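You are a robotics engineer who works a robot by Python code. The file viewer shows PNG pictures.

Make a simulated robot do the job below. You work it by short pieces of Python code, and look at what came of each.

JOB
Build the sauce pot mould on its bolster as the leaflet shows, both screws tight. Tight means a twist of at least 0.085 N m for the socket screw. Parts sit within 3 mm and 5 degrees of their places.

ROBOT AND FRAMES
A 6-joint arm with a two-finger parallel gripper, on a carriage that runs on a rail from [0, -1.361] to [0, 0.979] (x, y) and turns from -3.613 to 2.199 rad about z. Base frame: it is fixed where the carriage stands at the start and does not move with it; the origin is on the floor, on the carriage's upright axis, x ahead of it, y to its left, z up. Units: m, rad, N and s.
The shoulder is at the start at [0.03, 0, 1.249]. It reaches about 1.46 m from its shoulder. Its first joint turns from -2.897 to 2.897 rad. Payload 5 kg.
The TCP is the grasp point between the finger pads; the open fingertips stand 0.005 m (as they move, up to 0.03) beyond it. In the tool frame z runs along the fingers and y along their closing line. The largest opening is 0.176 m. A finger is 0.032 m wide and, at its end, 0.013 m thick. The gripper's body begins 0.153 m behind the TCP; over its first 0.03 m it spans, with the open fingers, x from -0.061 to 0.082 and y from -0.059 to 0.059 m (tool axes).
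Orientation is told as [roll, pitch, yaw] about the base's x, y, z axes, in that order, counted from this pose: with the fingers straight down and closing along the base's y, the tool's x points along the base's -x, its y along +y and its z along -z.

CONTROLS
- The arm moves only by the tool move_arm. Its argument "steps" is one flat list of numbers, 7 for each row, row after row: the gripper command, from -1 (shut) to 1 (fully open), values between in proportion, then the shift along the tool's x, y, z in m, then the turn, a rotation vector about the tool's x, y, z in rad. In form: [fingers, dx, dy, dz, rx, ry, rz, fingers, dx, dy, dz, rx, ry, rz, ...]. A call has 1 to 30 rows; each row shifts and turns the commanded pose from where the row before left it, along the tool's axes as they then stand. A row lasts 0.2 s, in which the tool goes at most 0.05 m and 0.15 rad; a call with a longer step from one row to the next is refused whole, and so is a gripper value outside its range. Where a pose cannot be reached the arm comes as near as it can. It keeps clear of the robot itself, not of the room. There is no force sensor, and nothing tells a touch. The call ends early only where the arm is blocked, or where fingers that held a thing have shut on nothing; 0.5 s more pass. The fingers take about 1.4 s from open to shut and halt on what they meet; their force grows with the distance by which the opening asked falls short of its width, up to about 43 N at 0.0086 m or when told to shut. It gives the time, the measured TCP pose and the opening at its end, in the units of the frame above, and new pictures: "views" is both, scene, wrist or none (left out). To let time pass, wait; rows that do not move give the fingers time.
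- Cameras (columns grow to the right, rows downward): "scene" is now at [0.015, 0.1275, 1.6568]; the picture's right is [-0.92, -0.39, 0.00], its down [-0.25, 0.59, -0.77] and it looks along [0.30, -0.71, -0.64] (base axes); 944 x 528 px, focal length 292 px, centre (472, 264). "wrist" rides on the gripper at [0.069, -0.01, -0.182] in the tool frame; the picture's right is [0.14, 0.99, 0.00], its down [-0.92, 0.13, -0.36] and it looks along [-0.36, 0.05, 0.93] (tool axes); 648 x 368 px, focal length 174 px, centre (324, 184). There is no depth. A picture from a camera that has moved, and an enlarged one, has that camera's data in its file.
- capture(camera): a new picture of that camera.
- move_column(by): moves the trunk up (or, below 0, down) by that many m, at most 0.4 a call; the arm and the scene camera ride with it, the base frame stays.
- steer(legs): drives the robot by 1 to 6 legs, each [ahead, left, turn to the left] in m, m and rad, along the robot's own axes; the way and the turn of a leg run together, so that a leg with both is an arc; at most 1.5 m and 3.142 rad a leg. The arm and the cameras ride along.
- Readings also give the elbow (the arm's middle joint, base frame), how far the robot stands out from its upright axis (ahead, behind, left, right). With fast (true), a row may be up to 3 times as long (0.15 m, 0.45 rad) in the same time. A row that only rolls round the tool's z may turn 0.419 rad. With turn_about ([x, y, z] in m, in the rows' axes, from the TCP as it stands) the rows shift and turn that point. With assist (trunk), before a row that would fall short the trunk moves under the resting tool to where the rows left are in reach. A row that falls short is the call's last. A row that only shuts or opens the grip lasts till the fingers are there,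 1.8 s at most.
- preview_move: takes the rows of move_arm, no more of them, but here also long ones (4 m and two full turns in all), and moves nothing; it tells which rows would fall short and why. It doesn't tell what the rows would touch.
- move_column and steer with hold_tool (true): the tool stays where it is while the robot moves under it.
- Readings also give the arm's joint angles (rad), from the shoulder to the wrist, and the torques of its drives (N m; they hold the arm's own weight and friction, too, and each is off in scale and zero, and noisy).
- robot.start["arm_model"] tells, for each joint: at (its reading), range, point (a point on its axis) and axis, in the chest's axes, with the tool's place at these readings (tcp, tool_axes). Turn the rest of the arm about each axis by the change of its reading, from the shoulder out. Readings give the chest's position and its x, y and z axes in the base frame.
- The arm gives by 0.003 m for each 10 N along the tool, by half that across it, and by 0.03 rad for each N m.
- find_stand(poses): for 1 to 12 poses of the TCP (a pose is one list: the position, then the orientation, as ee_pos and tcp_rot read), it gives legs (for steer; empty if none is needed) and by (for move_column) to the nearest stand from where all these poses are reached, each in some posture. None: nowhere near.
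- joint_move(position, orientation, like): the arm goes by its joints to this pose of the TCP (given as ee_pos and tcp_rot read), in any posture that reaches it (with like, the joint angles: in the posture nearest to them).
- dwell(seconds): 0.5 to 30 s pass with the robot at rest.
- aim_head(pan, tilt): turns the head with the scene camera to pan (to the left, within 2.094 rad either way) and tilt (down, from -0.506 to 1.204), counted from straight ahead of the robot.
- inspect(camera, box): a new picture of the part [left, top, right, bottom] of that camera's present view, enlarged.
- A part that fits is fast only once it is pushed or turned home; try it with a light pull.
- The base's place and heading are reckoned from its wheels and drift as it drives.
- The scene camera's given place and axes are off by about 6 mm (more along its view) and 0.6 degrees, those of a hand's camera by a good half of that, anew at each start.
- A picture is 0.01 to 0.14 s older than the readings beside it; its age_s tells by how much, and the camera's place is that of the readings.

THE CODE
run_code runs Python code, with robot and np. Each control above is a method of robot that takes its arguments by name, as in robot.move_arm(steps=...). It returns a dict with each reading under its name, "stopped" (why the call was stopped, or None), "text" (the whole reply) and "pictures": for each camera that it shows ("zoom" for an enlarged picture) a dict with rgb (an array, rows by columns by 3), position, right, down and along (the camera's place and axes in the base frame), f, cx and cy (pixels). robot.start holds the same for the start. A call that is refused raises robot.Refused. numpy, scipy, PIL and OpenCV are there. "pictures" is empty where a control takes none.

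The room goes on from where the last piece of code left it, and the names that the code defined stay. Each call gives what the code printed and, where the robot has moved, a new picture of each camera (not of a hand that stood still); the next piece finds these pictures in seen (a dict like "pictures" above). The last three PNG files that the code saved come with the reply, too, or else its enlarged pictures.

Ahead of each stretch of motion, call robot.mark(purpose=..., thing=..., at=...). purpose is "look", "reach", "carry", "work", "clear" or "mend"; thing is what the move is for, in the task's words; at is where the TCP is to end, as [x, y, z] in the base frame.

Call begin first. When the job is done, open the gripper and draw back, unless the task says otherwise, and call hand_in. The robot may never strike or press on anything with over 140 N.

Request:
begin()

```text
The code runs in /workdir/runs/start0.
t: 0.0
ee_pos: [-0.0443, -0.6516, 1.1357]
tcp_rot: [0.0, 0.002, -0.001]
width: 0.1759
joint angles: [1.684, 0.461, 0.0, 2.016, 0.0, 0.665, -1.684]
joint torques: [-0.07, -46.15, 5.86, -13.26, -0.63, 0.11, -0.14]
elbow: [-0.0085, -0.3279, 1.809]
trunk travel left (down, up): [-0.216, 0.134]
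robot x, y, heading: [0.0002, -0.0003, -0.002]
stands out: [0.247, 0.247, 1.209, 1.591]
chest position: [-0.0005, -0.0004, 1.248]
chest axes: [[1.0, 0.0, 0.0], [0.0, 1.0, 0.0], [0.0, 0.0, 1.0]]
head pan, tilt: [-1.169, 0.695]
at 0 s; pictures: scene, wrist
```

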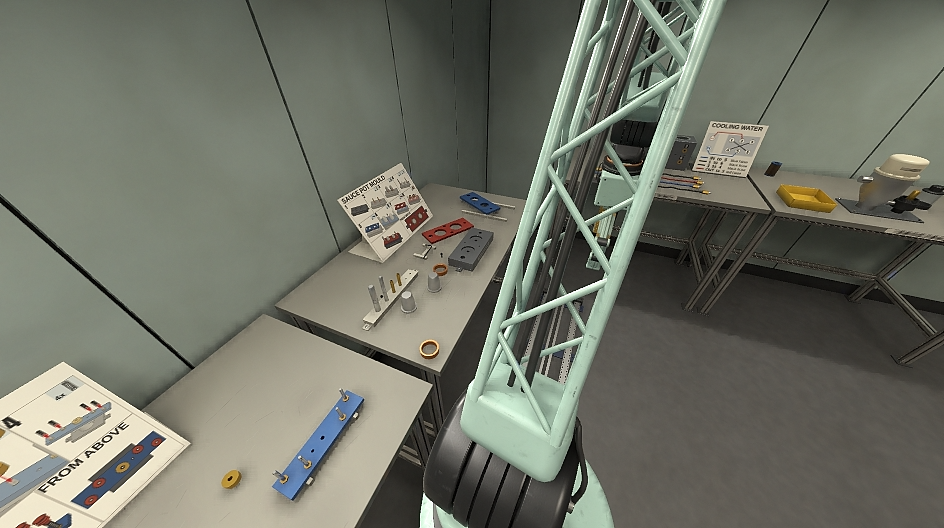

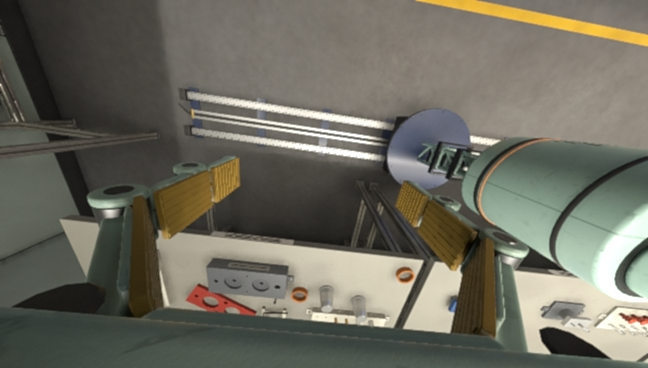

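```python
print(robot.start.keys())
print(robot.start['text'])
print(robot.start['arm_model'])
r=robot.inspect(camera='scene',box=[330,155,440,270])
r=robot.inspect(camera='scene',box=[345,180,525,370])
```

```text
dict_keys(['stopped', 'text', 't', 'ee_pos', 'tcp_rot', 'width', 'joint angles', 'joint torques', 'elbow', 'trunk travel left (down, up)', 'robot x, y, heading', 'stands out', 'chest position', 'chest axes', 'head pan, tilt', 'pictures', 'arm_model'])
t: 0.0
ee_pos: [-0.0443, -0.6516, 1.1357]
tcp_rot: [0.0, 0.002, -0.001]
width: 0.1759
joint angles: [1.684, 0.461, 0.0, 2.016, 0.0, 0.665, -1.684]
joint torques: [-0.07, -46.15, 5.86, -13.26, -0.63, 0.11, -0.14]
elbow: [-0.0085, -0.3279, 1.809]
trunk travel left (down, up): [-0.216, 0.134]
robot x, y, heading: [0.0002, -0.0003, -0.002]
stands out: [0.247, 0.247, 1.209, 1.591]
chest position: [-0.0005, -0.0004, 1.248]
chest axes: [[1.0, 0.0, 0.0], [0.0, 1.0, 0.0], [0.0, 0.0, 1.0]]
head pan, tilt: [-1.169, 0.695]
{'at': [1.68512, 0.46094, 0.0, 2.0162, -0.00017, 0.66462, -1.68512], 'range': [[-2.86234, 2.86234], [-1.46608, 2.05949], [0.0, 0.0], [0.03491, 2.56563], [-2.86234, 2.86234], [-2.00713, 2.00713], [-3.00197, 3.00197]], 'point': [[0.03, 0.0, -0.178], [0.03, 0.0, 0.0], [0.0201, -0.0861, 0.1745], [-0.0075, -0.3271, 0.5618], [-0.0222, -0.4545, 0.4711], [-0.0447, -0.6505, 0.2193], [-0.0447, -0.6505, 0.1493]], 'axis': [[0.0, 0.0, -1.0], [0.9935, -0.114, 0.0], [0.0, 0.0, 0.0], [0.9935, -0.114, 0.0], [-0.0703, -0.6127, -0.7872], [0.9935, -0.1139, -0.0001], [-0.0001, 0.0, -1.0]], 'slides': [False, False, False, False, False, False, False], 'tcp': [-0.0447, -0.6505, -0.1137], 'tool_axes': [[-1.0, -0.0001, 0.0001], [-0.0001, 1.0, 0.0], [-0.0001, 0.0, -1.0]]}
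at 0 s; pictures: 002_zoom.png, 003_zoom.png
```

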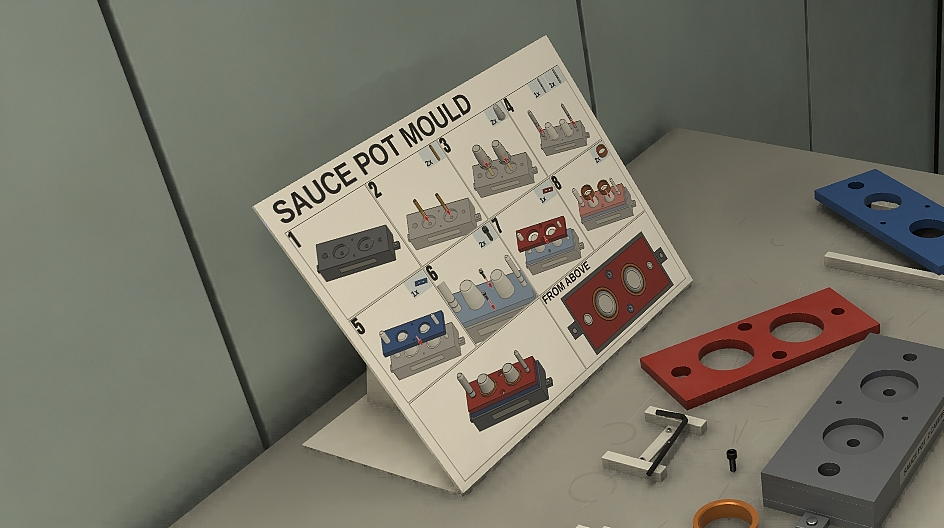

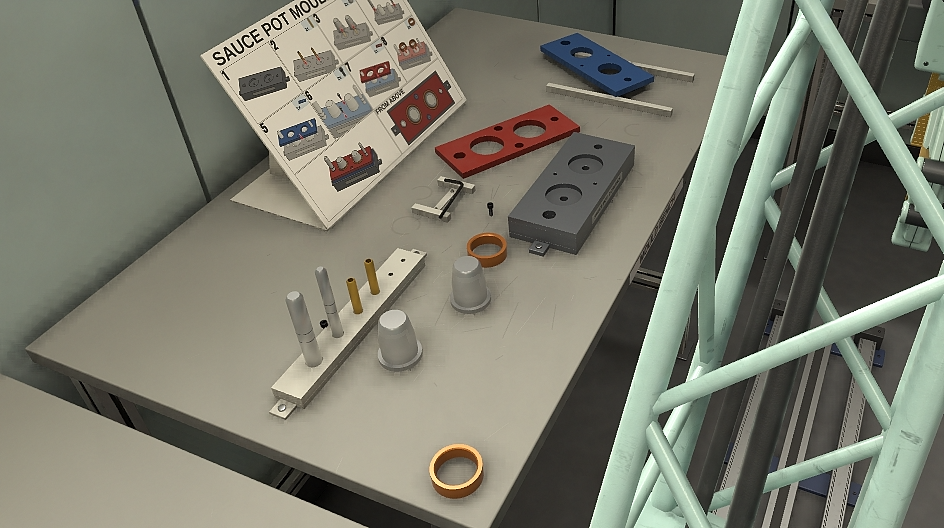

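```python
from PIL import Image, ImageDraw
import cv2
from scipy.spatial.transform import Rotation as Rot
np.set_printoptions(precision=4,suppress=True,linewidth=160)
def ray(p,u,v):
    d=np.array(p['along'])+np.array(p['right'])*(u-p['cx'])/p['f']+np.array(p['down'])*(v-p['cy'])/p['f']
    return np.array(p['position']),d/np.linalg.norm(d)
def onz(p,u,v,z):
    o,d=ray(p,u,v); return o+d*(z-o[2])/d[2]
def proj(p,X):
    X=np.array(X,float)-np.array(p['position']); z=X@np.array(p['along'])
    return np.stack([p['cx']+p['f']*(X@np.array(p['right']))/z,p['cy']+p['f']*(X@np.array(p['down']))/z],-1)
def tri(obs):
    A=np.zeros((3,3));b=np.zeros(3)
    for p,u,v in obs:
        o,d=ray(p,u,v);M=np.eye(3)-np.outer(d,d);A+=M;b+=M@o
    X=np.linalg.solve(A,b)
    res=[np.linalg.norm(np.cross(X-ray(p,u,v)[0],ray(p,u,v)[1])) for p,u,v in obs]
    return X,np.array(res)
S0=robot.start['pictures']['scene'];W0=robot.start['pictures']['wrist']
Z0=r['pictures']['zoom']
print({k:v for k,v in Z0.items() if k!='rgb'})
print({k:v for k,v in W0.items() if k!='rgb'})
print(tri([(S0,429,348),(W0,405,274)]))
print(tri([(S0,440,269),(W0,299.5,294)]))
r=robot.inspect(camera='wrist',box=[170,220,430,340])
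ZW0=r['pictures']['zoom']
r=robot.inspect(camera='scene',box=[330,160,440,248])
r=robot.inspect(camera='scene',box=[400,185,520,273])
```

```text
{'position': array([0.015 , 0.1275, 1.6568]), 'right': array([-0.9206, -0.3904,  0.    ]), 'down': array([-0.2498,  0.589 , -0.7686]), 'along': array([ 0.3001, -0.7076, -0.6398]), 'f': 810.1, 'cx': 574.8, 'cy': 233.4, 'age_s': 0.089}
{'position': array([-0.1129, -0.6603,  1.3156]), 'right': array([-0.1367,  0.9906, -0.0006]), 'down': array([0.923 , 0.1275, 0.363 ]), 'along': array([ 0.3598,  0.0491, -0.9317]), 'f': 174.5, 'cx': 324.0, 'cy': 184.0, 'age_s': 0.096}
(array([ 0.3504, -0.3141,  0.8668]), array([0.0016, 0.0016]))
(array([ 0.4964, -0.6656,  0.8678]), array([0.0019, 0.0019]))
at 0 s; pictures: 004_zoom.png, 005_zoom.png, 006_zoom.png
```

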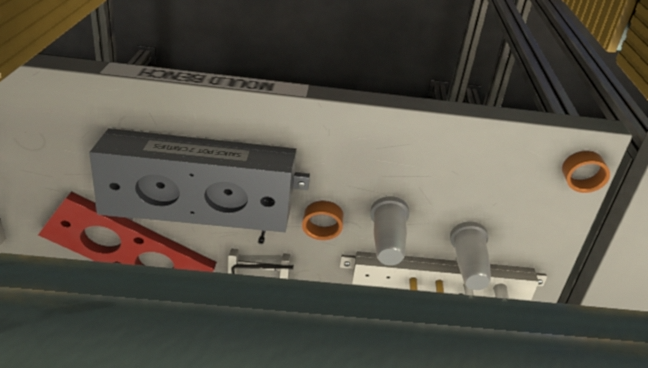

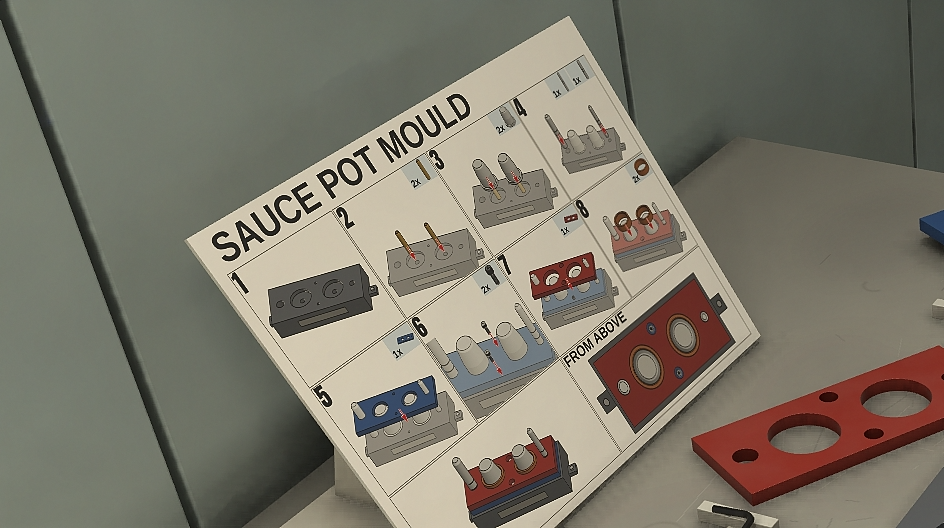

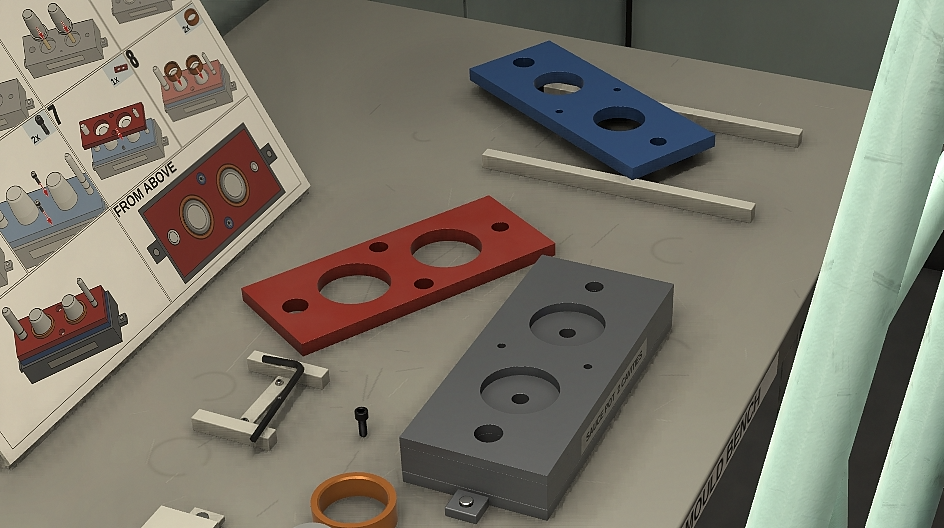

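```python
def zoom(cam,u,v,k=6):
    W,H=(944,528) if cam=='scene' else (648,368)
    w,h=W/k,H/k
    l=min(max(u-w/2,0),W-w);t=min(max(v-h/2,0),H-h)
    return robot.inspect(camera=cam,box=[int(round(l)),int(round(t)),int(round(l+w)),int(round(t+h))])['pictures']['zoom']
A={}
for n,(u,v) in dict(blue=(482,207),ringB=(429,348),bol=(455,248),rack=(395,298),key=(430,262)).items():
    A[n]=zoom('scene',u,v)
for n,(u,v,z) in dict(ringB=(456,466,.87),ringA=(487,245,.87),core1=(470,300,.85),core2=(400,357,.85),pilT=(312,362,.87),pilt=(336,334,.87),tube1=(357,311,.87),tube2=(374,291,.87),screw1=(491,214,.85),screw2=(323,323,.88),key=(452,198,.87),bol=(574,178,.9),red=(508,139,.86),blue=(597,60,.88),corner=(30,350,.85),c2=(460,8,.85),c3=(500,527,.85),leafL=(328,228,.85),leafR=(467,100,.85)).items():
    print(n,onz(Z0,u,v,z))
for n,(u,v) in dict(a=(772,212),b=(655,197),c=(944,232)).items(): print(n,onz(S0,u,v,.85))
```

```text
ringB [ 0.3473 -0.3125  0.87  ]
ringA [ 0.4941 -0.6666  0.87  ]
core1 [ 0.4725 -0.5711  0.85  ]
core2 [ 0.5059 -0.441   0.85  ]
pilT [ 0.5924 -0.3759  0.87  ]
pilt [ 0.5933 -0.4283  0.87  ]
tube1 [ 0.5925 -0.4749  0.87  ]
tube2 [ 0.5934 -0.5171  0.87  ]
screw1 [ 0.5361 -0.7571  0.85  ]
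screw2 [ 0.6137 -0.431   0.88  ]
key [ 0.5998 -0.7475  0.87  ]
bol [ 0.4249 -0.8358  0.9   ]
red [ 0.6017 -0.95    0.86  ]
blue [ 0.5516 -1.2525  0.88  ]
corner [ 0.9646 -0.2598  0.85  ]
c2 [ 0.9622 -1.4184  0.85  ]
c3 [ 0.2738 -0.2749  0.85  ]
leafL [ 0.7551 -0.6258  0.85  ]
leafR [ 0.744  -1.0556  0.85  ]
a [-0.9524 -1.8217  0.85  ]
b [-0.369  -1.7679  0.85  ]
c [-1.6745 -1.9125  0.85  ]
at 0 s; pictures: 009_zoom.png, 010_zoom.png, 011_zoom.png
```

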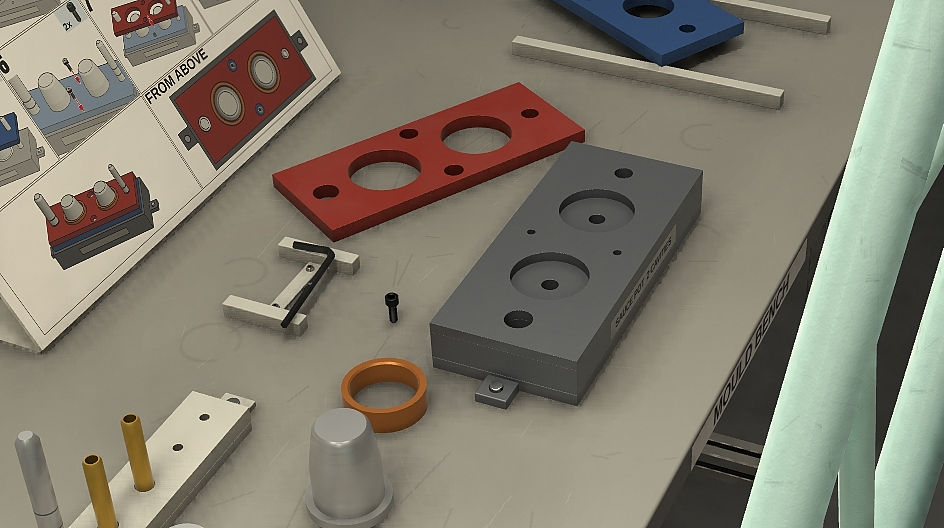

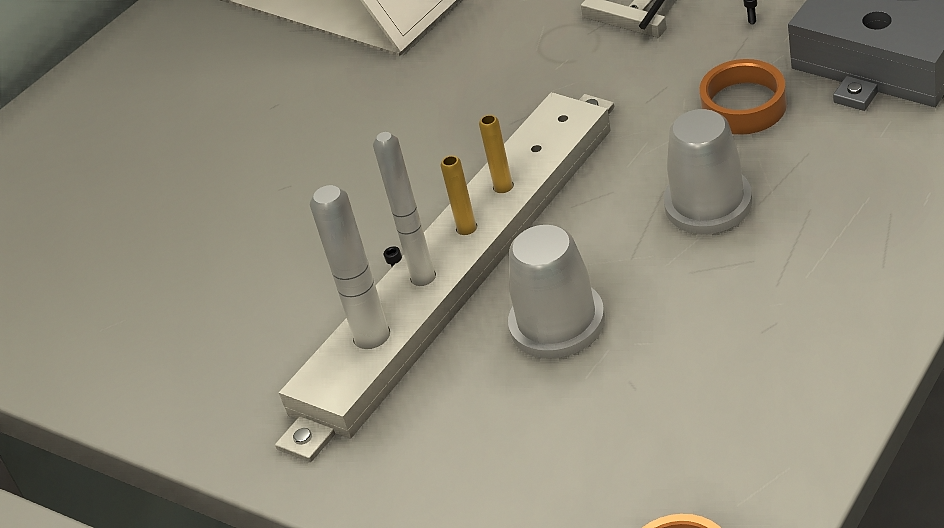

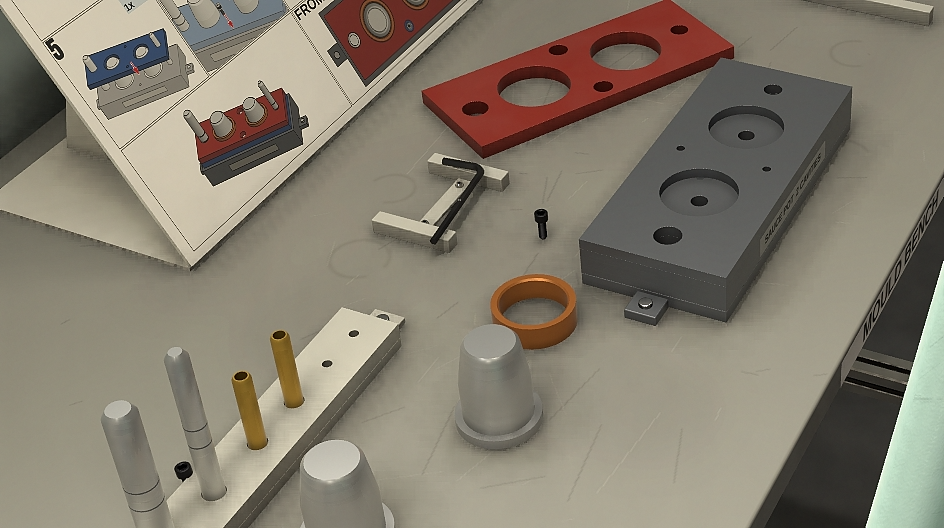

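```python
robot.mark(purpose='reach',thing='mould bench',at=[-0.044,-1.27,1.136])
r=robot.steer(legs=[[0,-0.62,0]])
print(r['text'])
r=robot.move_column(by=-0.18,hold_tool=True)
print(r['text'])
r=robot.aim_head(pan=-0.5,tilt=0.75)
print(r['text'])
S1=r['pictures']['scene']
print({k:v for k,v in S1.items() if k!='rgb'})
```

```text
t: 3.7
ee_pos: [-0.0476, -1.2681, 1.1348]
tcp_rot: [0.0, -0.002, -0.004]
width: 0.1759
joint angles: [1.684, 0.461, 0.0, 2.016, -0.002, 0.665, -1.684]
joint torques: [-1.42, -47.21, 5.57, -12.52, -0.62, 0.09, 0.01]
elbow: [-0.0099, -0.9463, 1.8123]
trunk travel left (down, up): [-0.216, 0.134]
robot x, y, heading: [-0.0003, -0.6158, -0.001]
stands out: [0.247, 0.247, 1.827, 0.974]
chest position: [0.0002, -0.6182, 1.248]
chest axes: [[1.0, -0.0032, 0.0003], [0.0032, 1.0, -0.0001], [-0.0003, 0.0001, 1.0]]
head pan, tilt: [-1.169, 0.695]
t: 7.0
ee_pos: [-0.0478, -1.2687, 1.1362]
tcp_rot: [0.0, -0.002, -0.004]
width: 0.1759
joint angles: [1.686, 0.295, 0.0, 1.834, 0.0, 1.012, -1.686]
joint torques: [0.0, -41.63, 5.27, -18.65, -0.83, 0.1, -0.21]
elbow: [0.0034, -0.8487, 1.6799]
trunk travel left (down, up): [-0.036, 0.314]
robot x, y, heading: [-0.0002, -0.6162, -0.001]
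stands out: [0.247, 0.247, 1.828, 0.973]
chest position: [-0.0001, -0.6184, 1.0706]
chest axes: [[1.0, -0.0031, 0.0], [0.0031, 1.0, 0.0], [0.0, 0.0, 1.0]]
head pan, tilt: [-1.169, 0.695]
t: 8.4
ee_pos: [-0.0478, -1.2686, 1.1359]
tcp_rot: [0.0, -0.002, -0.004]
width: 0.1759
joint angles: [1.686, 0.295, 0.0, 1.834, 0.0, 1.012, -1.686]
joint torques: [-0.29, -42.05, 4.87, -17.6, -0.8, 0.09, -0.02]
elbow: [0.0033, -0.8483, 1.6775]
trunk travel left (down, up): [-0.036, 0.314]
robot x, y, heading: [-0.0002, -0.6162, -0.001]
stands out: [0.247, 0.247, 1.828, 0.973]
chest position: [-0.0001, -0.6184, 1.0705]
chest axes: [[1.0, -0.0031, 0.0], [0.0031, 1.0, 0.0], [0.0, 0.0, 1.0]]
head pan, tilt: [-0.499, 0.752]
{'position': array([ 0.0571, -0.4498,  1.4737]), 'right': array([-0.4814, -0.8765,  0.    ]), 'down': array([-0.5988,  0.3289, -0.7303]), 'along': array([ 0.6401, -0.3516, -0.6832]), 'f': 291.5, 'cx': 472.0, 'cy': 264.0, 'age_s': 0.102}
at 8 s; pictures: scene, wrist
```

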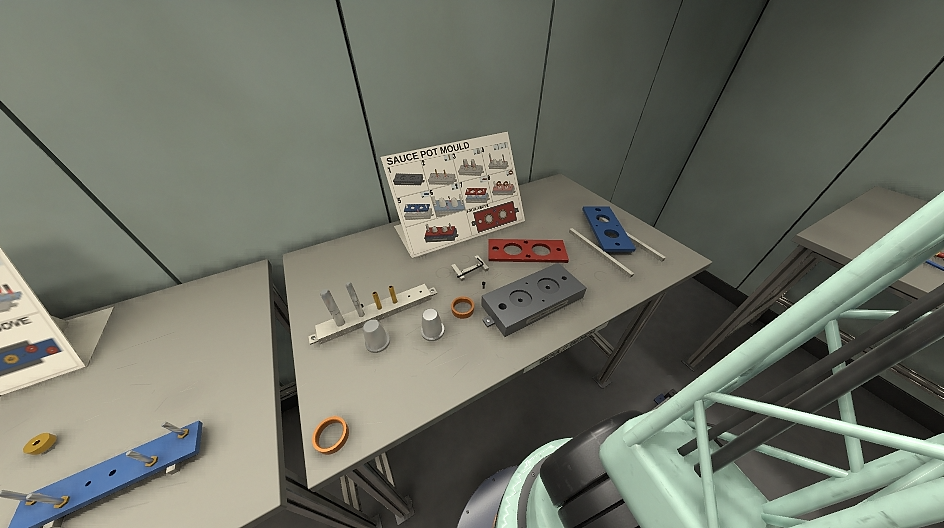

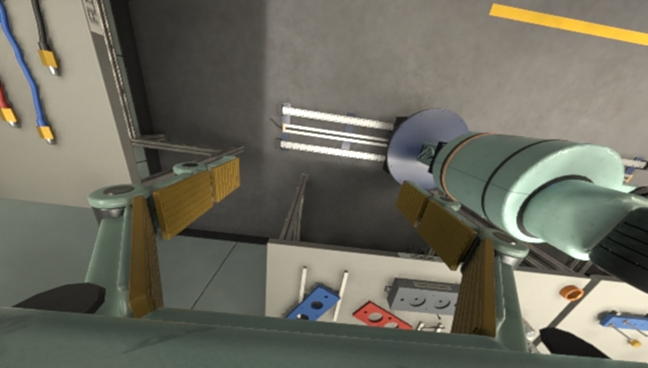

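```python
W1=seen['wrist']
B={}
B['leafT']=zoom('scene',453,172);B['leafB']=zoom('scene',453,216)
# rectify
src=np.float32([[381,156],[508,131],[526,221],[413,257]])
dst=np.float32([[0,0],[1500,0],[1500,1080],[0,1080]])
out=np.zeros((1080,1500,3),np.uint8)
for n in ['leafT','leafB']:
    p=B[n];k=p['f']/S1['f']
    s=np.float32([[(u-472)*k+p['cx'],(v-264)*k+p['cy']] for u,v in src])
    H=cv2.getPerspectiveTransform(s,dst)
    w=cv2.warpPerspective(p['rgb'],H,(1500,1080),flags=cv2.INTER_CUBIC)
    m=cv2.warpPerspective(np.ones(p['rgb'].shape[:2],np.uint8),H,(1500,1080))
    m=cv2.erode(m,np.ones((9,9),np.uint8))>0
    out[m]=w[m]
Image.fromarray(out).save('leaf.png')
```

```text
at 8 s; pictures: leaf.png
```

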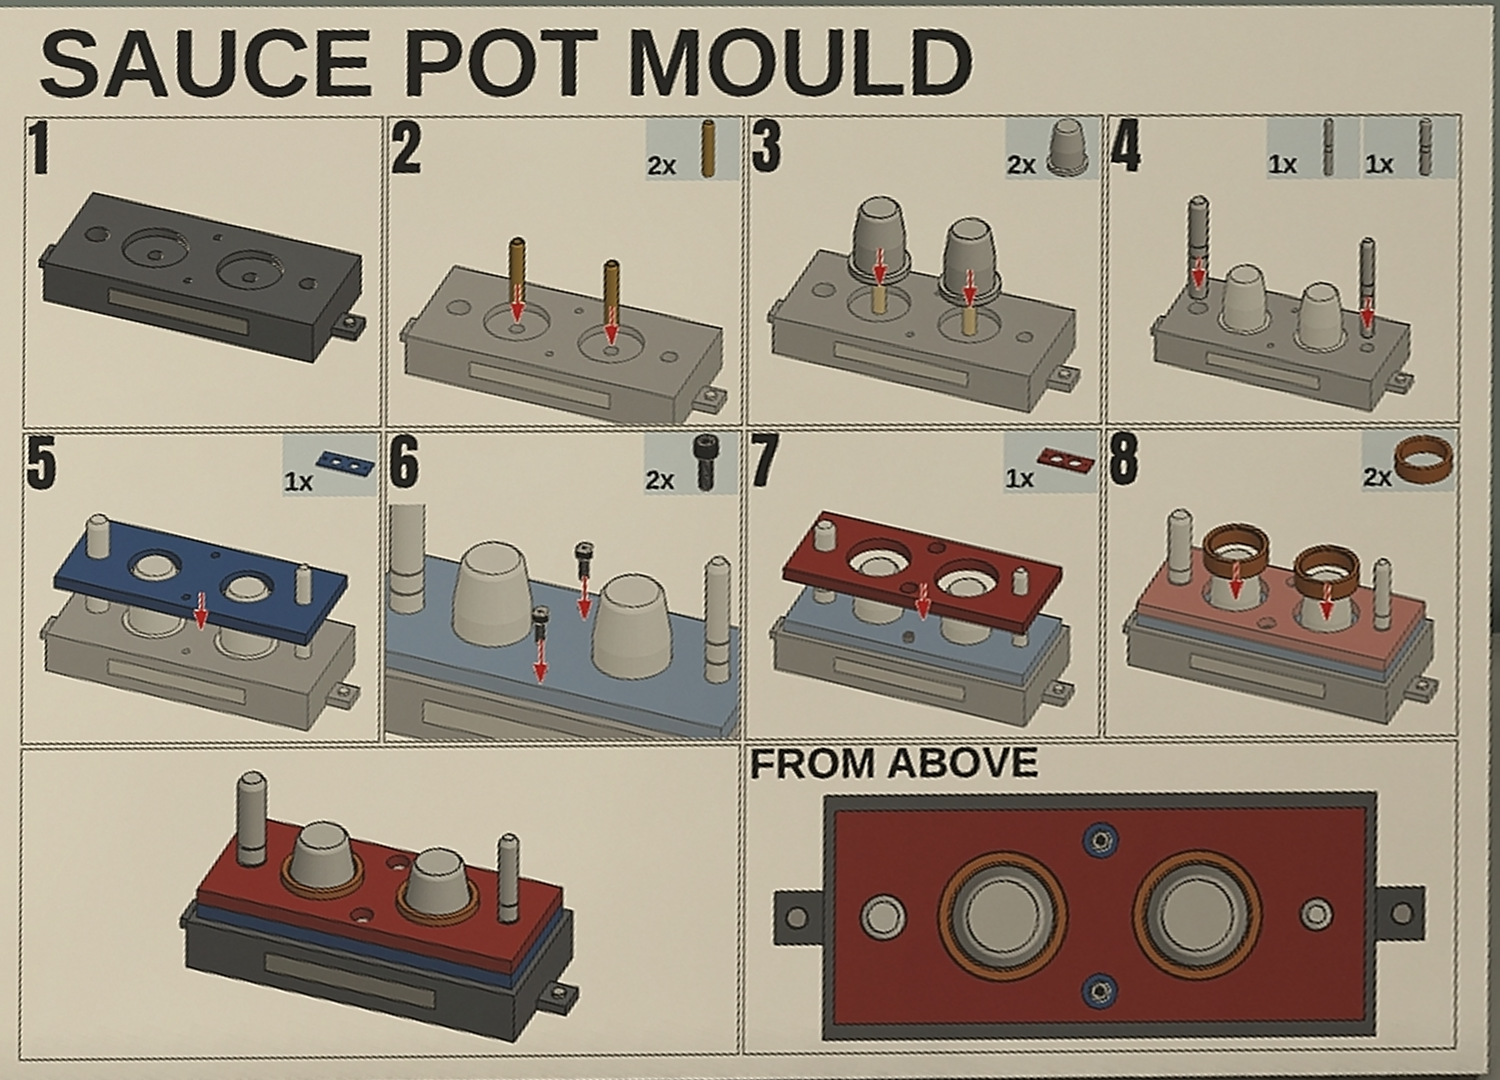

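```python
for n,(u,v) in dict(rack=(372,312),key=(470,290),bol=(530,290)).items():
    B[n]=zoom('scene',u,v)
```

```text
at 8 s; pictures: 018_zoom.png, 019_zoom.png, 020_zoom.png
```

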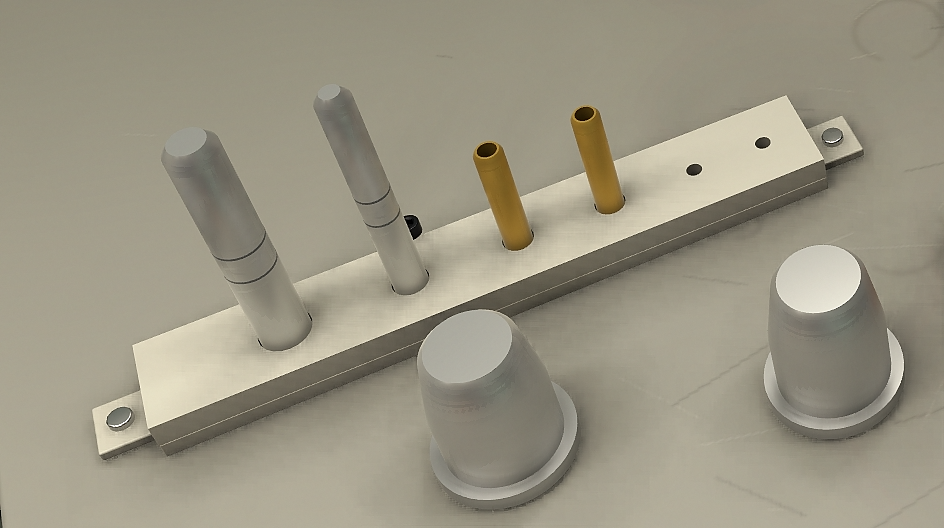

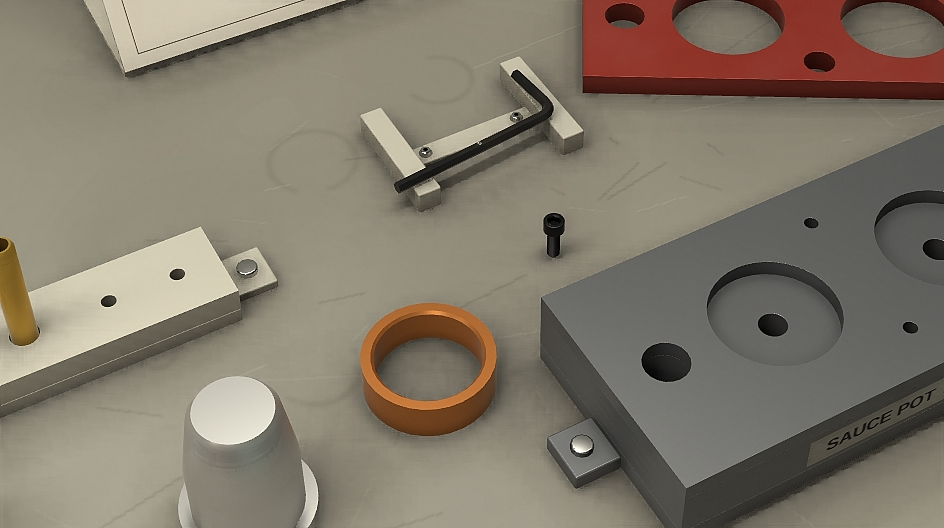

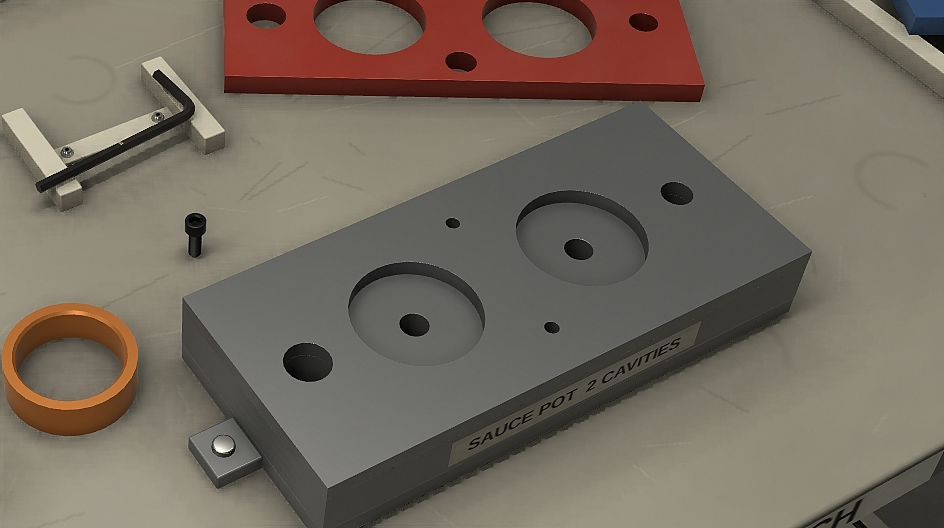

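```python
for n,(u,v) in dict(blue=(615,238),red=(520,255),ringB=(331,434)).items():
    B[n]=zoom('scene',u,v)
```

```text
at 8 s; pictures: 021_zoom.png, 022_zoom.png, 023_zoom.png
```

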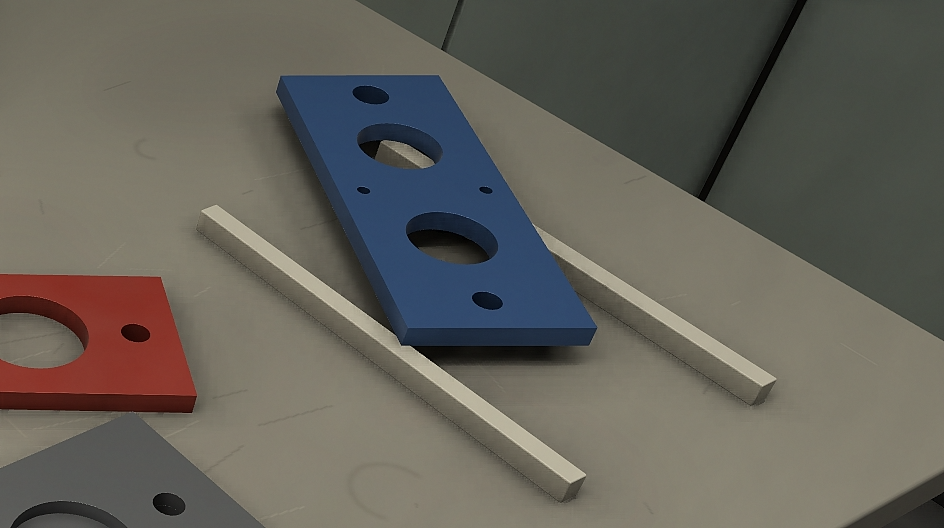

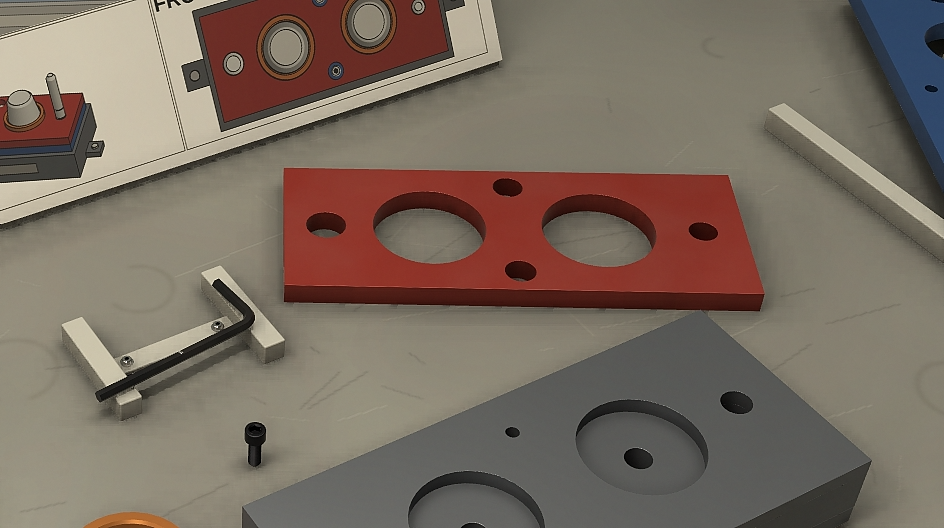

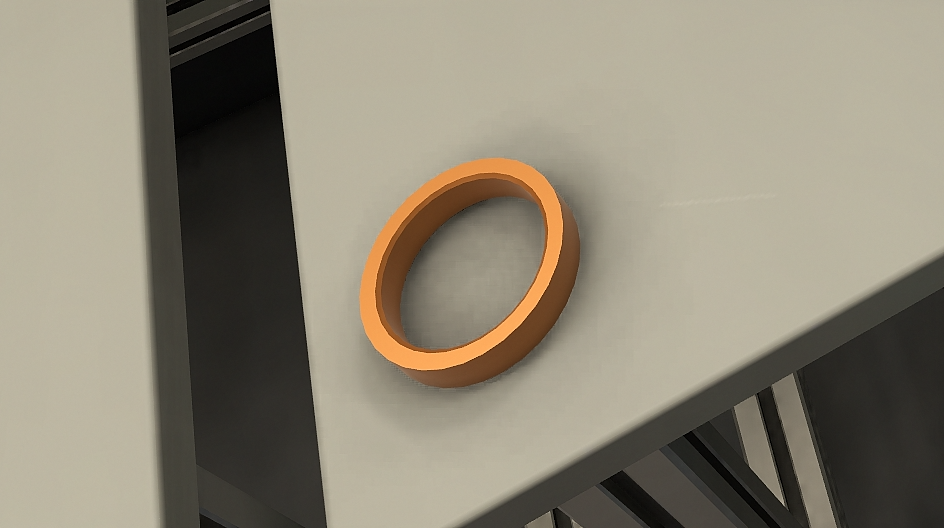

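```python
from scipy import ndimage as ndi
from scipy.optimize import least_squares
def samp(p,uv,sig=0.8):
    key='_g%.2f'%sig
    if key not in p: p[key]=ndi.gaussian_filter(p['rgb'].astype(np.float32),(sig,sig,0))
    g=p[key]
    return np.stack([ndi.map_coordinates(g[...,c],[uv[...,1]-0.5,uv[...,0]-0.5],order=1,mode='nearest') for c in range(3)],-1)
def fitcirc(p,c,r,win=0.0015,sign=0,arc=None,fixr=False,it=3,n=90,sig=0.8):
    # horizontal circle at height c[2]; sign +1: brighter outside. arc: list of (a0,a1) deg
    c=np.array(c,float)
    a=np.linspace(0,2*np.pi,n,endpoint=False) if arc is None else np.concatenate([np.radians(np.linspace(a0,a1,max(4,int(n*(a1-a0)/360)))) for a0,a1 in arc])
    e=np.stack([np.cos(a),np.sin(a),0*a],-1)
    Hh,Ww=p['rgb'].shape[:2]
    for k in range(it):
        s=np.linspace(-win,win,61)
        P=c+e[:,None,:]*(r+s)[None,:,None]
        uv=proj(p,P);I=samp(p,uv,sig)
        G=np.gradient(ndi.gaussian_filter1d(I,1.5,axis=1),axis=1)
        g=np.linalg.norm(G,axis=-1) if sign==0 else sign*G.mean(-1)
        j=np.clip(g.argmax(1),1,59);ii=np.arange(len(a))
        d=(g[ii,j-1]-g[ii,j+1])/(2*(g[ii,j-1]-2*g[ii,j]+g[ii,j+1])-1e-9)
        rr=r+s[j]+np.clip(d,-1,1)*(s[1]-s[0])
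        Q=c+e*rr[:,None];q=proj(p,Q)
        ok=(q[:,0]>2)&(q[:,0]<Ww-2)&(q[:,1]>2)&(q[:,1]<Hh-2)&(j>1)&(j<59)
        Q=Q[ok]
        f=lambda x:np.hypot(Q[:,0]-x[0],Q[:,1]-x[1])-(r if fixr else x[2])
        so=least_squares(f,[c[0],c[1],r],loss='cauchy',f_scale=0.00015)
        c[:2]=so.x[:2]
        if not fixr:r=so.x[2]
        win=max(win*0.6,0.0006)
    return c,r,np.median(abs(f(so.x))),Q
def show(p,circs=(),pts=(),lines=(),name='o.png',crop=None,k=1):
    im=Image.fromarray(p['rgb']);o=np.zeros(2)
    if crop is not None: im=im.crop(crop);o=np.array(crop[:2],float)
    if k!=1: im=im.resize((int(im.width*k),int(im.height*k)),Image.BICUBIC)
    d=ImageDraw.Draw(im)
    for c,r in circs:
        a=np.linspace(0,2*np.pi,48)
        for q in (proj(p,np.array(c)+r*np.stack([np.cos(a),np.sin(a),0*a],-1))-o)*k: d.point(tuple(q-0.5),fill=(0,255,0))
    for X in pts:
        q=(proj(p,X)-o)*k-0.5; d.line([q[0]-4,q[1],q[0]+4,q[1]],fill=(255,0,255));d.line([q[0],q[1]-4,q[0],q[1]+4],fill=(255,0,255))
    for L in lines:
        q=(proj(p,np.array(L))-o)*k-0.5; d.line([tuple(x) for x in q],fill=(0,255,255))
    if name: im.save(name)
    return im
M=dict(hT=[('A','bol',518,319),('B','bol',308,362)],ht=[('A','bol',623.5,173),('B','bol',677,193.5)],
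 sF=[('A','bol',617.5,252.5),('B','bol',552,327.5)],sB=[('A','bol',531,232),('B','bol',453,223)],
 t1=[('A','bol',550,284.5),('B','bol',414.5,325)],t2=[('A','bol',597,219),('B','bol',579,249)],
 r1=[('A','rack',536,148.5),('B','rack',694,169.5)],r2=[('A','rack',562.5,118.5),('B','rack',762.5,143)],
 tubeA=[('A','rack',450,160.5),('B','rack',486.5,150)],tubeB=[('A','rack',488.5,120),('B','rack',584,114)],
 pT=[('A','rack',327,194),('B','rack',185.5,141.5)],pt=[('A','rack',384.5,136.5),('B','rack',329,92.5)],
 c1=[('A','rack',699,127),('B','rack',818,278.5)],c2=[('A','rack',541,244.5),('B','rack',467,346.5)],
 scr1=[('A','key',541,212.5),('B','key',554,219)],ringA=[('A','key',533,301),('B','key',428.5,356.5)],
 bolfoot=[('A','key',583,283),('B','key',541.5,356)],leaf=[('A','key',191,265),('B','key',125,73)],
 keyend=[('A','key',433,241),('B','key',398,187)])
SET=dict(A=A,B=B)
for n,o in M.items():
    print(n,*tri([(SET[s][k],u,v) for s,k,u,v in o]))
```

```text
hT [ 0.4249 -0.7392  0.8963] [0.0002 0.0002]
ht [ 0.4278 -0.9459  0.8918] [0.0004 0.0004]
sF [ 0.391  -0.842   0.8946] [0.0001 0.0001]
sB [ 0.4612 -0.8419  0.894 ] [0.0004 0.0004]
t1 [ 0.4251 -0.7953  0.8875] [0. 0.]
t2 [ 0.4267 -0.8885  0.8851] [0.0004 0.0004]
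r1 [ 0.5849 -0.5482  0.8788] [0.0001 0.0001]
r2 [ 0.5853 -0.5809  0.8783] [0.0001 0.0001]
tubeA [ 0.5839 -0.468   0.9372] [0.0001 0.0001]
tubeB [ 0.5843 -0.5088  0.9366] [0.0002 0.0002]
pT [ 0.5832 -0.3709  0.996 ] [0.0001 0.0001]
pt [ 0.5834 -0.4218  0.9956] [0. 0.]
c1 [ 0.4667 -0.5634  0.9266] [0. 0.]
c2 [ 0.5    -0.436   0.9283] [0.0005 0.0005]
scr1 [ 0.5308 -0.7476  0.8795] [0.0008 0.0008]
ringA [ 0.491  -0.6604  0.8754] [0.0004 0.0004]
bolfoot [ 0.4797 -0.7116  0.8564] [0.0003 0.0003]
leaf [ 0.743  -0.612   0.8638] [0.0001 0.0001]
keyend [ 0.5926 -0.6967  0.8709] [0.0006 0.0006]
at 8 s; pictures: none, as the robot has not moved
```

```python
R0=np.diag([-1.,1,-1])
def RT(rpy): return Rot.from_euler('xyz',rpy).as_matrix()@R0
def rpy_of(R): return Rot.from_matrix(R@R0.T).as_euler('xyz')
def camR(p): return np.stack([p['right'],p['down'],p['along']],1)
for p,rr in [(W0,robot.start),(W1,r)]:
    R=RT(rr['tcp_rot']);print(rr['ee_pos'],rr['tcp_rot'],R.T@(p['position']-np.array(rr['ee_pos'])));print(R.T@camR(p));print(p['position'],p['f'])
c=robot.capture(camera='wrist');print(c.keys());print(c['text']);print(c['pictures']['wrist']['position'])
AM=robot.start['arm_model']
def fk(q,chest=None):
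    Rr=np.eye(3);t=np.zeros(3);pts=[]
    for i in range(7):
        ax=np.array(AM['axis'][i]);pt=np.array(AM['point'][i]);pts.append(Rr@pt+t)
        if np.linalg.norm(ax)<.5: continue
        Ri=Rot.from_rotvec(ax/np.linalg.norm(ax)*(q[i]-AM['at'][i])).as_matrix()
        t=t+Rr@(pt-Ri@pt);Rr=Rr@Ri
    ch=CH if chest is None else chest
    return Rr@np.array(AM['tcp'])+t+ch,Rr@np.array(AM['tool_axes']).T,np.array(pts)+ch
CH=np.array(r['chest position'])
def ik(P,R,q0):
    idx=[0,1,3,4,5,6]
    def f(x):
        q=np.zeros(7);q[idx]=x;p,Rr,_=fk(q)
        return np.r_[p-P,0.3*Rot.from_matrix(Rr@R.T).as_rotvec()]
    s=least_squares(f,np.array(q0)[idx]);q=np.zeros(7);q[idx]=s.x
    return q
last=r
for P in [(.3,-1.12,1.1),(.43,-.9,1.05),(.584,-.509,.92),(.425,-.795,.93),(.391,-.842,.93),(.467,-.563,.89),(.347,-.31,.87),(.425,-.739,.98)]:
    print(P,ik(np.array(P),R0,[.5,.3,0,2,0,1,-.5]))
```

```text
[-0.0443, -0.6516, 1.1357] [0.0, 0.002, -0.001] [ 0.069  -0.0088 -0.1798]
[[ 0.1377 -0.9221 -0.3616]
 [ 0.9905  0.1284  0.0495]
 [ 0.0009 -0.3648  0.931 ]]
[-0.1129 -0.6603  1.3156] 174.5
[-0.0478, -1.2686, 1.1359] [0.0, -0.002, -0.004] [ 0.0673 -0.0097 -0.1818]
[[ 0.1396 -0.9231 -0.3583]
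 [ 0.9902  0.13    0.0506]
 [-0.0002 -0.362   0.9322]]
[-0.1155 -1.278   1.3176] 174.5
dict_keys(['stopped', 'text', 'taken', 'pictures'])
taken
[-0.1155 -1.278   1.3176]
(0.3, -1.12, 1.1) [ 1.0769  0.2073  0.      2.0517 -0.      0.8828 -1.0769]
(0.43, -0.9, 1.05) [ 0.6133  0.1537  0.      2.264  -0.      0.7241 -0.6133]
(0.584, -0.509, 0.92) [-0.195   0.4155  0.      2.2355  0.      0.4907  0.1949]
(0.425, -0.795, 0.93) [ 0.4203  0.2726  0.      2.4933  0.      0.3759 -0.4204]
(0.391, -0.842, 0.93) [ 0.5544  0.2648  0.      2.5089  0.      0.3681 -0.5545]
(0.467, -0.563, 0.89) [-0.1261  0.3572  0.      2.509   0.      0.2756  0.1261]
(0.347, -0.31, 0.87) [-0.7716  0.399   0.      2.5185  0.      0.2242  0.7715]
(0.425, -0.739, 0.98) [ 0.2962  0.1609  0.      2.4819  0.      0.4989 -0.2963]
at 8 s; pictures: none, as the robot has not moved
```

```python
from scipy.spatial.transform import Slerp
CP=np.array([-0.0474,-1.2684,1.1356]);CR=RT([0,0,-0.0031]);GW=0.176
LOG=[]
def gcmd(w): return float(np.clip(w/0.088-1,-1,1))
def Y(deg): return RT([0,0,np.radians(deg)])
def plan(wps,v=0.045,w=0.13,rad=0.03,acc=0.015,wz=0.3):
    # wps: list of (pos,R or None,opening or None); corners are rounded
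    Ps=[CP];Rs=[CR];Gs=[GW]
    for wp in wps:
        Ps.append(np.array(wp[0],float));Rs.append(Rs[-1] if len(wp)<2 or wp[1] is None else wp[1]);Gs.append(Gs[-1] if len(wp)<3 or wp[2] is None else wp[2])
    L=[]
    for i in range(len(Ps)-1):
        rv=Rot.from_matrix(Rs[i].T@Rs[i+1]).as_rotvec()
        L.append(max(np.linalg.norm(Ps[i+1]-Ps[i]),np.linalg.norm(rv)/w*v,1e-6))
    S=np.r_[0,np.cumsum(L)];Ps=np.array(Ps);sl=Slerp(S,Rot.from_matrix(Rs))
    lin=lambda s:np.array([np.interp(s,S,Ps[:,k]) for k in range(3)])
    def pos(s):
        for i in range(1,len(S)-1):
            b=min(rad,L[i-1]/2,L[i]/2)
            if abs(s-S[i])<b:
                t=(s-S[i]+b)/(2*b);return (1-t)**2*lin(S[i]-b)+2*t*(1-t)*Ps[i]+t*t*lin(S[i]+b)
        return lin(s)
    n=1
    while True:
        st=np.array([min(v,acc*(i+1),acc*(n-i)*0.7) for i in range(n)])
        if st.sum()>=S[-1]-1e-9:break
        n+=1
    ss=np.minimum(np.cumsum(st)/st.sum()*S[-1],S[-1])
    return [(pos(s),sl(s).as_matrix(),float(np.interp(s,S,Gs))) for s in ss]
def torows(pl,P,R):
    rows=[]
    for p,Rn,g in pl:
        rows+=[gcmd(g),*(R.T@(p-P)),*Rot.from_matrix(R.T@Rn).as_rotvec()];P,R=p,Rn
    return [float(x) for x in rows]
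def rep(r):
    print('t',r['t'],'cmd',CP,'ee-cmd mm',np.round((np.array(r['ee_pos'])-CP)*1e3,1),'rot err',np.round(Rot.from_matrix(RT(r['tcp_rot'])@CR.T).as_rotvec(),3),'w',r['width'],'stop',r['stopped'],'\n   q',r['joint angles'],'tq',r['joint torques'],'chest',r['chest position'][2])
def run(pl,quiet=False):
    global CP,CR,GW,last
    for i in range(0,len(pl),30):
        ch=pl[i:i+30]
        r=robot.move_arm(steps=torows(ch,CP,CR));last=r
        CP,CR,GW=ch[-1][0].copy(),ch[-1][1].copy(),ch[-1][2]
        LOG.append((CP,CR,r))
        if not quiet or r['stopped']: rep(r)
        if r['stopped']: print(r['text']);raise RuntimeError('stopped')
    return r
def go(wps,**k): return run(plan(wps,**k))
def pre(wps,**k):
    pl=plan(wps,**k);print(len(pl),'rows');st=max(1,int(np.ceil(len(pl)/29)));pl=pl[::-1][::st][::-1]
    print(robot.preview_move(steps=torows(pl,CP,CR))['text'])
def grip(w): return run([(CP,CR,w)])
def full(cam='wrist',box=None,k=6):
    # stitched sharp picture
    W,H=(944,528) if cam=='scene' else (648,368)
    base=robot.capture(camera=cam)['pictures'][cam]
    if box is None: box=(0,0,W,H)
    box=[int(max(0,box[0])),int(max(0,box[1])),int(min(W,box[2])),int(min(H,box[3]))]
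    w,h=W//k,H//k
    out=np.zeros(((box[3]-box[1])*k,(box[2]-box[0])*k,3),np.uint8)
    P={kk:base[kk] for kk in ['position','right','down','along']};F=FF[cam]*k
    P.update(f=F,cx=(base['cx']-box[0])*k,cy=(base['cy']-box[1])*k)
    for t in range(box[1],box[3],h-1):
        for l in range(box[0],box[2],w-1):
            l2=min(l,W-w);t2=min(t,H-h)
            z=robot.inspect(camera=cam,box=[l2,t2,l2+w,t2+h])['pictures']['zoom']
            s=F/z['f'];Mx=np.array([[s,0,P['cx']-0.5-s*(z['cx']-0.5)],[0,s,P['cy']-0.5-s*(z['cy']-0.5)]])
            im=cv2.warpAffine(z['rgb'],Mx,out.shape[1::-1],flags=cv2.INTER_LINEAR,borderMode=cv2.BORDER_REPLICATE)
            a,b=max(0,(t2-box[1])*k),max(0,(l2-box[0])*k)
            out[a:(t2+h-box[1])*k,b:(l2+w-box[0])*k]=im[a:(t2+h-box[1])*k,b:(l2+w-box[0])*k]
    P['rgb']=out;P['CP']=CP.copy();P['CR']=CR.copy();P['r']={k:v for k,v in last.items() if k!='pictures'}
    return P
z=robot.inspect(camera='wrist',box=[270,150,378,211])['pictures']['zoom'];print(z['f'],z['cx'],z['cy'],z['rgb'].shape)
FF={'wrist':z['f']/6}
z=robot.inspect(camera='scene',box=[236,132,472,264])['pictures']['zoom'];print(z['f'],z['cx'],z['cy'],z['rgb'].shape)
FF['scene']=z['f']/4
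SB=full('scene',(290,190,680,470))
robot.mark(purpose='reach',thing='brass tube',at=[0.584,-0.509,0.922])
pre([((0.42,-0.88,1.02),Y(20),0.05)])
go([((0.42,-0.88,1.02),Y(20),0.05)])
V=[full()]
Image.fromarray(V[0]['rgb']).resize((1944,1104)).save('v.png')
```

```text
1047.0 324.0 205.0 (368, 648, 3)
1166.0 944.0 528.0 (528, 944, 3)
17 rows
every row is in reach
t 12.5 cmd [ 0.42 -0.88  1.02] ee-cmd mm [-0.5  1.6 -0.1] rot err [ 0.001  0.006 -0.003] w 0.0493 stop None 
   q [0.586, 0.168, 0.0, 2.335, -0.002, 0.641, -0.935] tq [-0.82, -29.03, 6.38, -13.88, -0.76, 0.25, -0.01] chest 1.0705
at 13 s; pictures: scene, wrist, v.png
```

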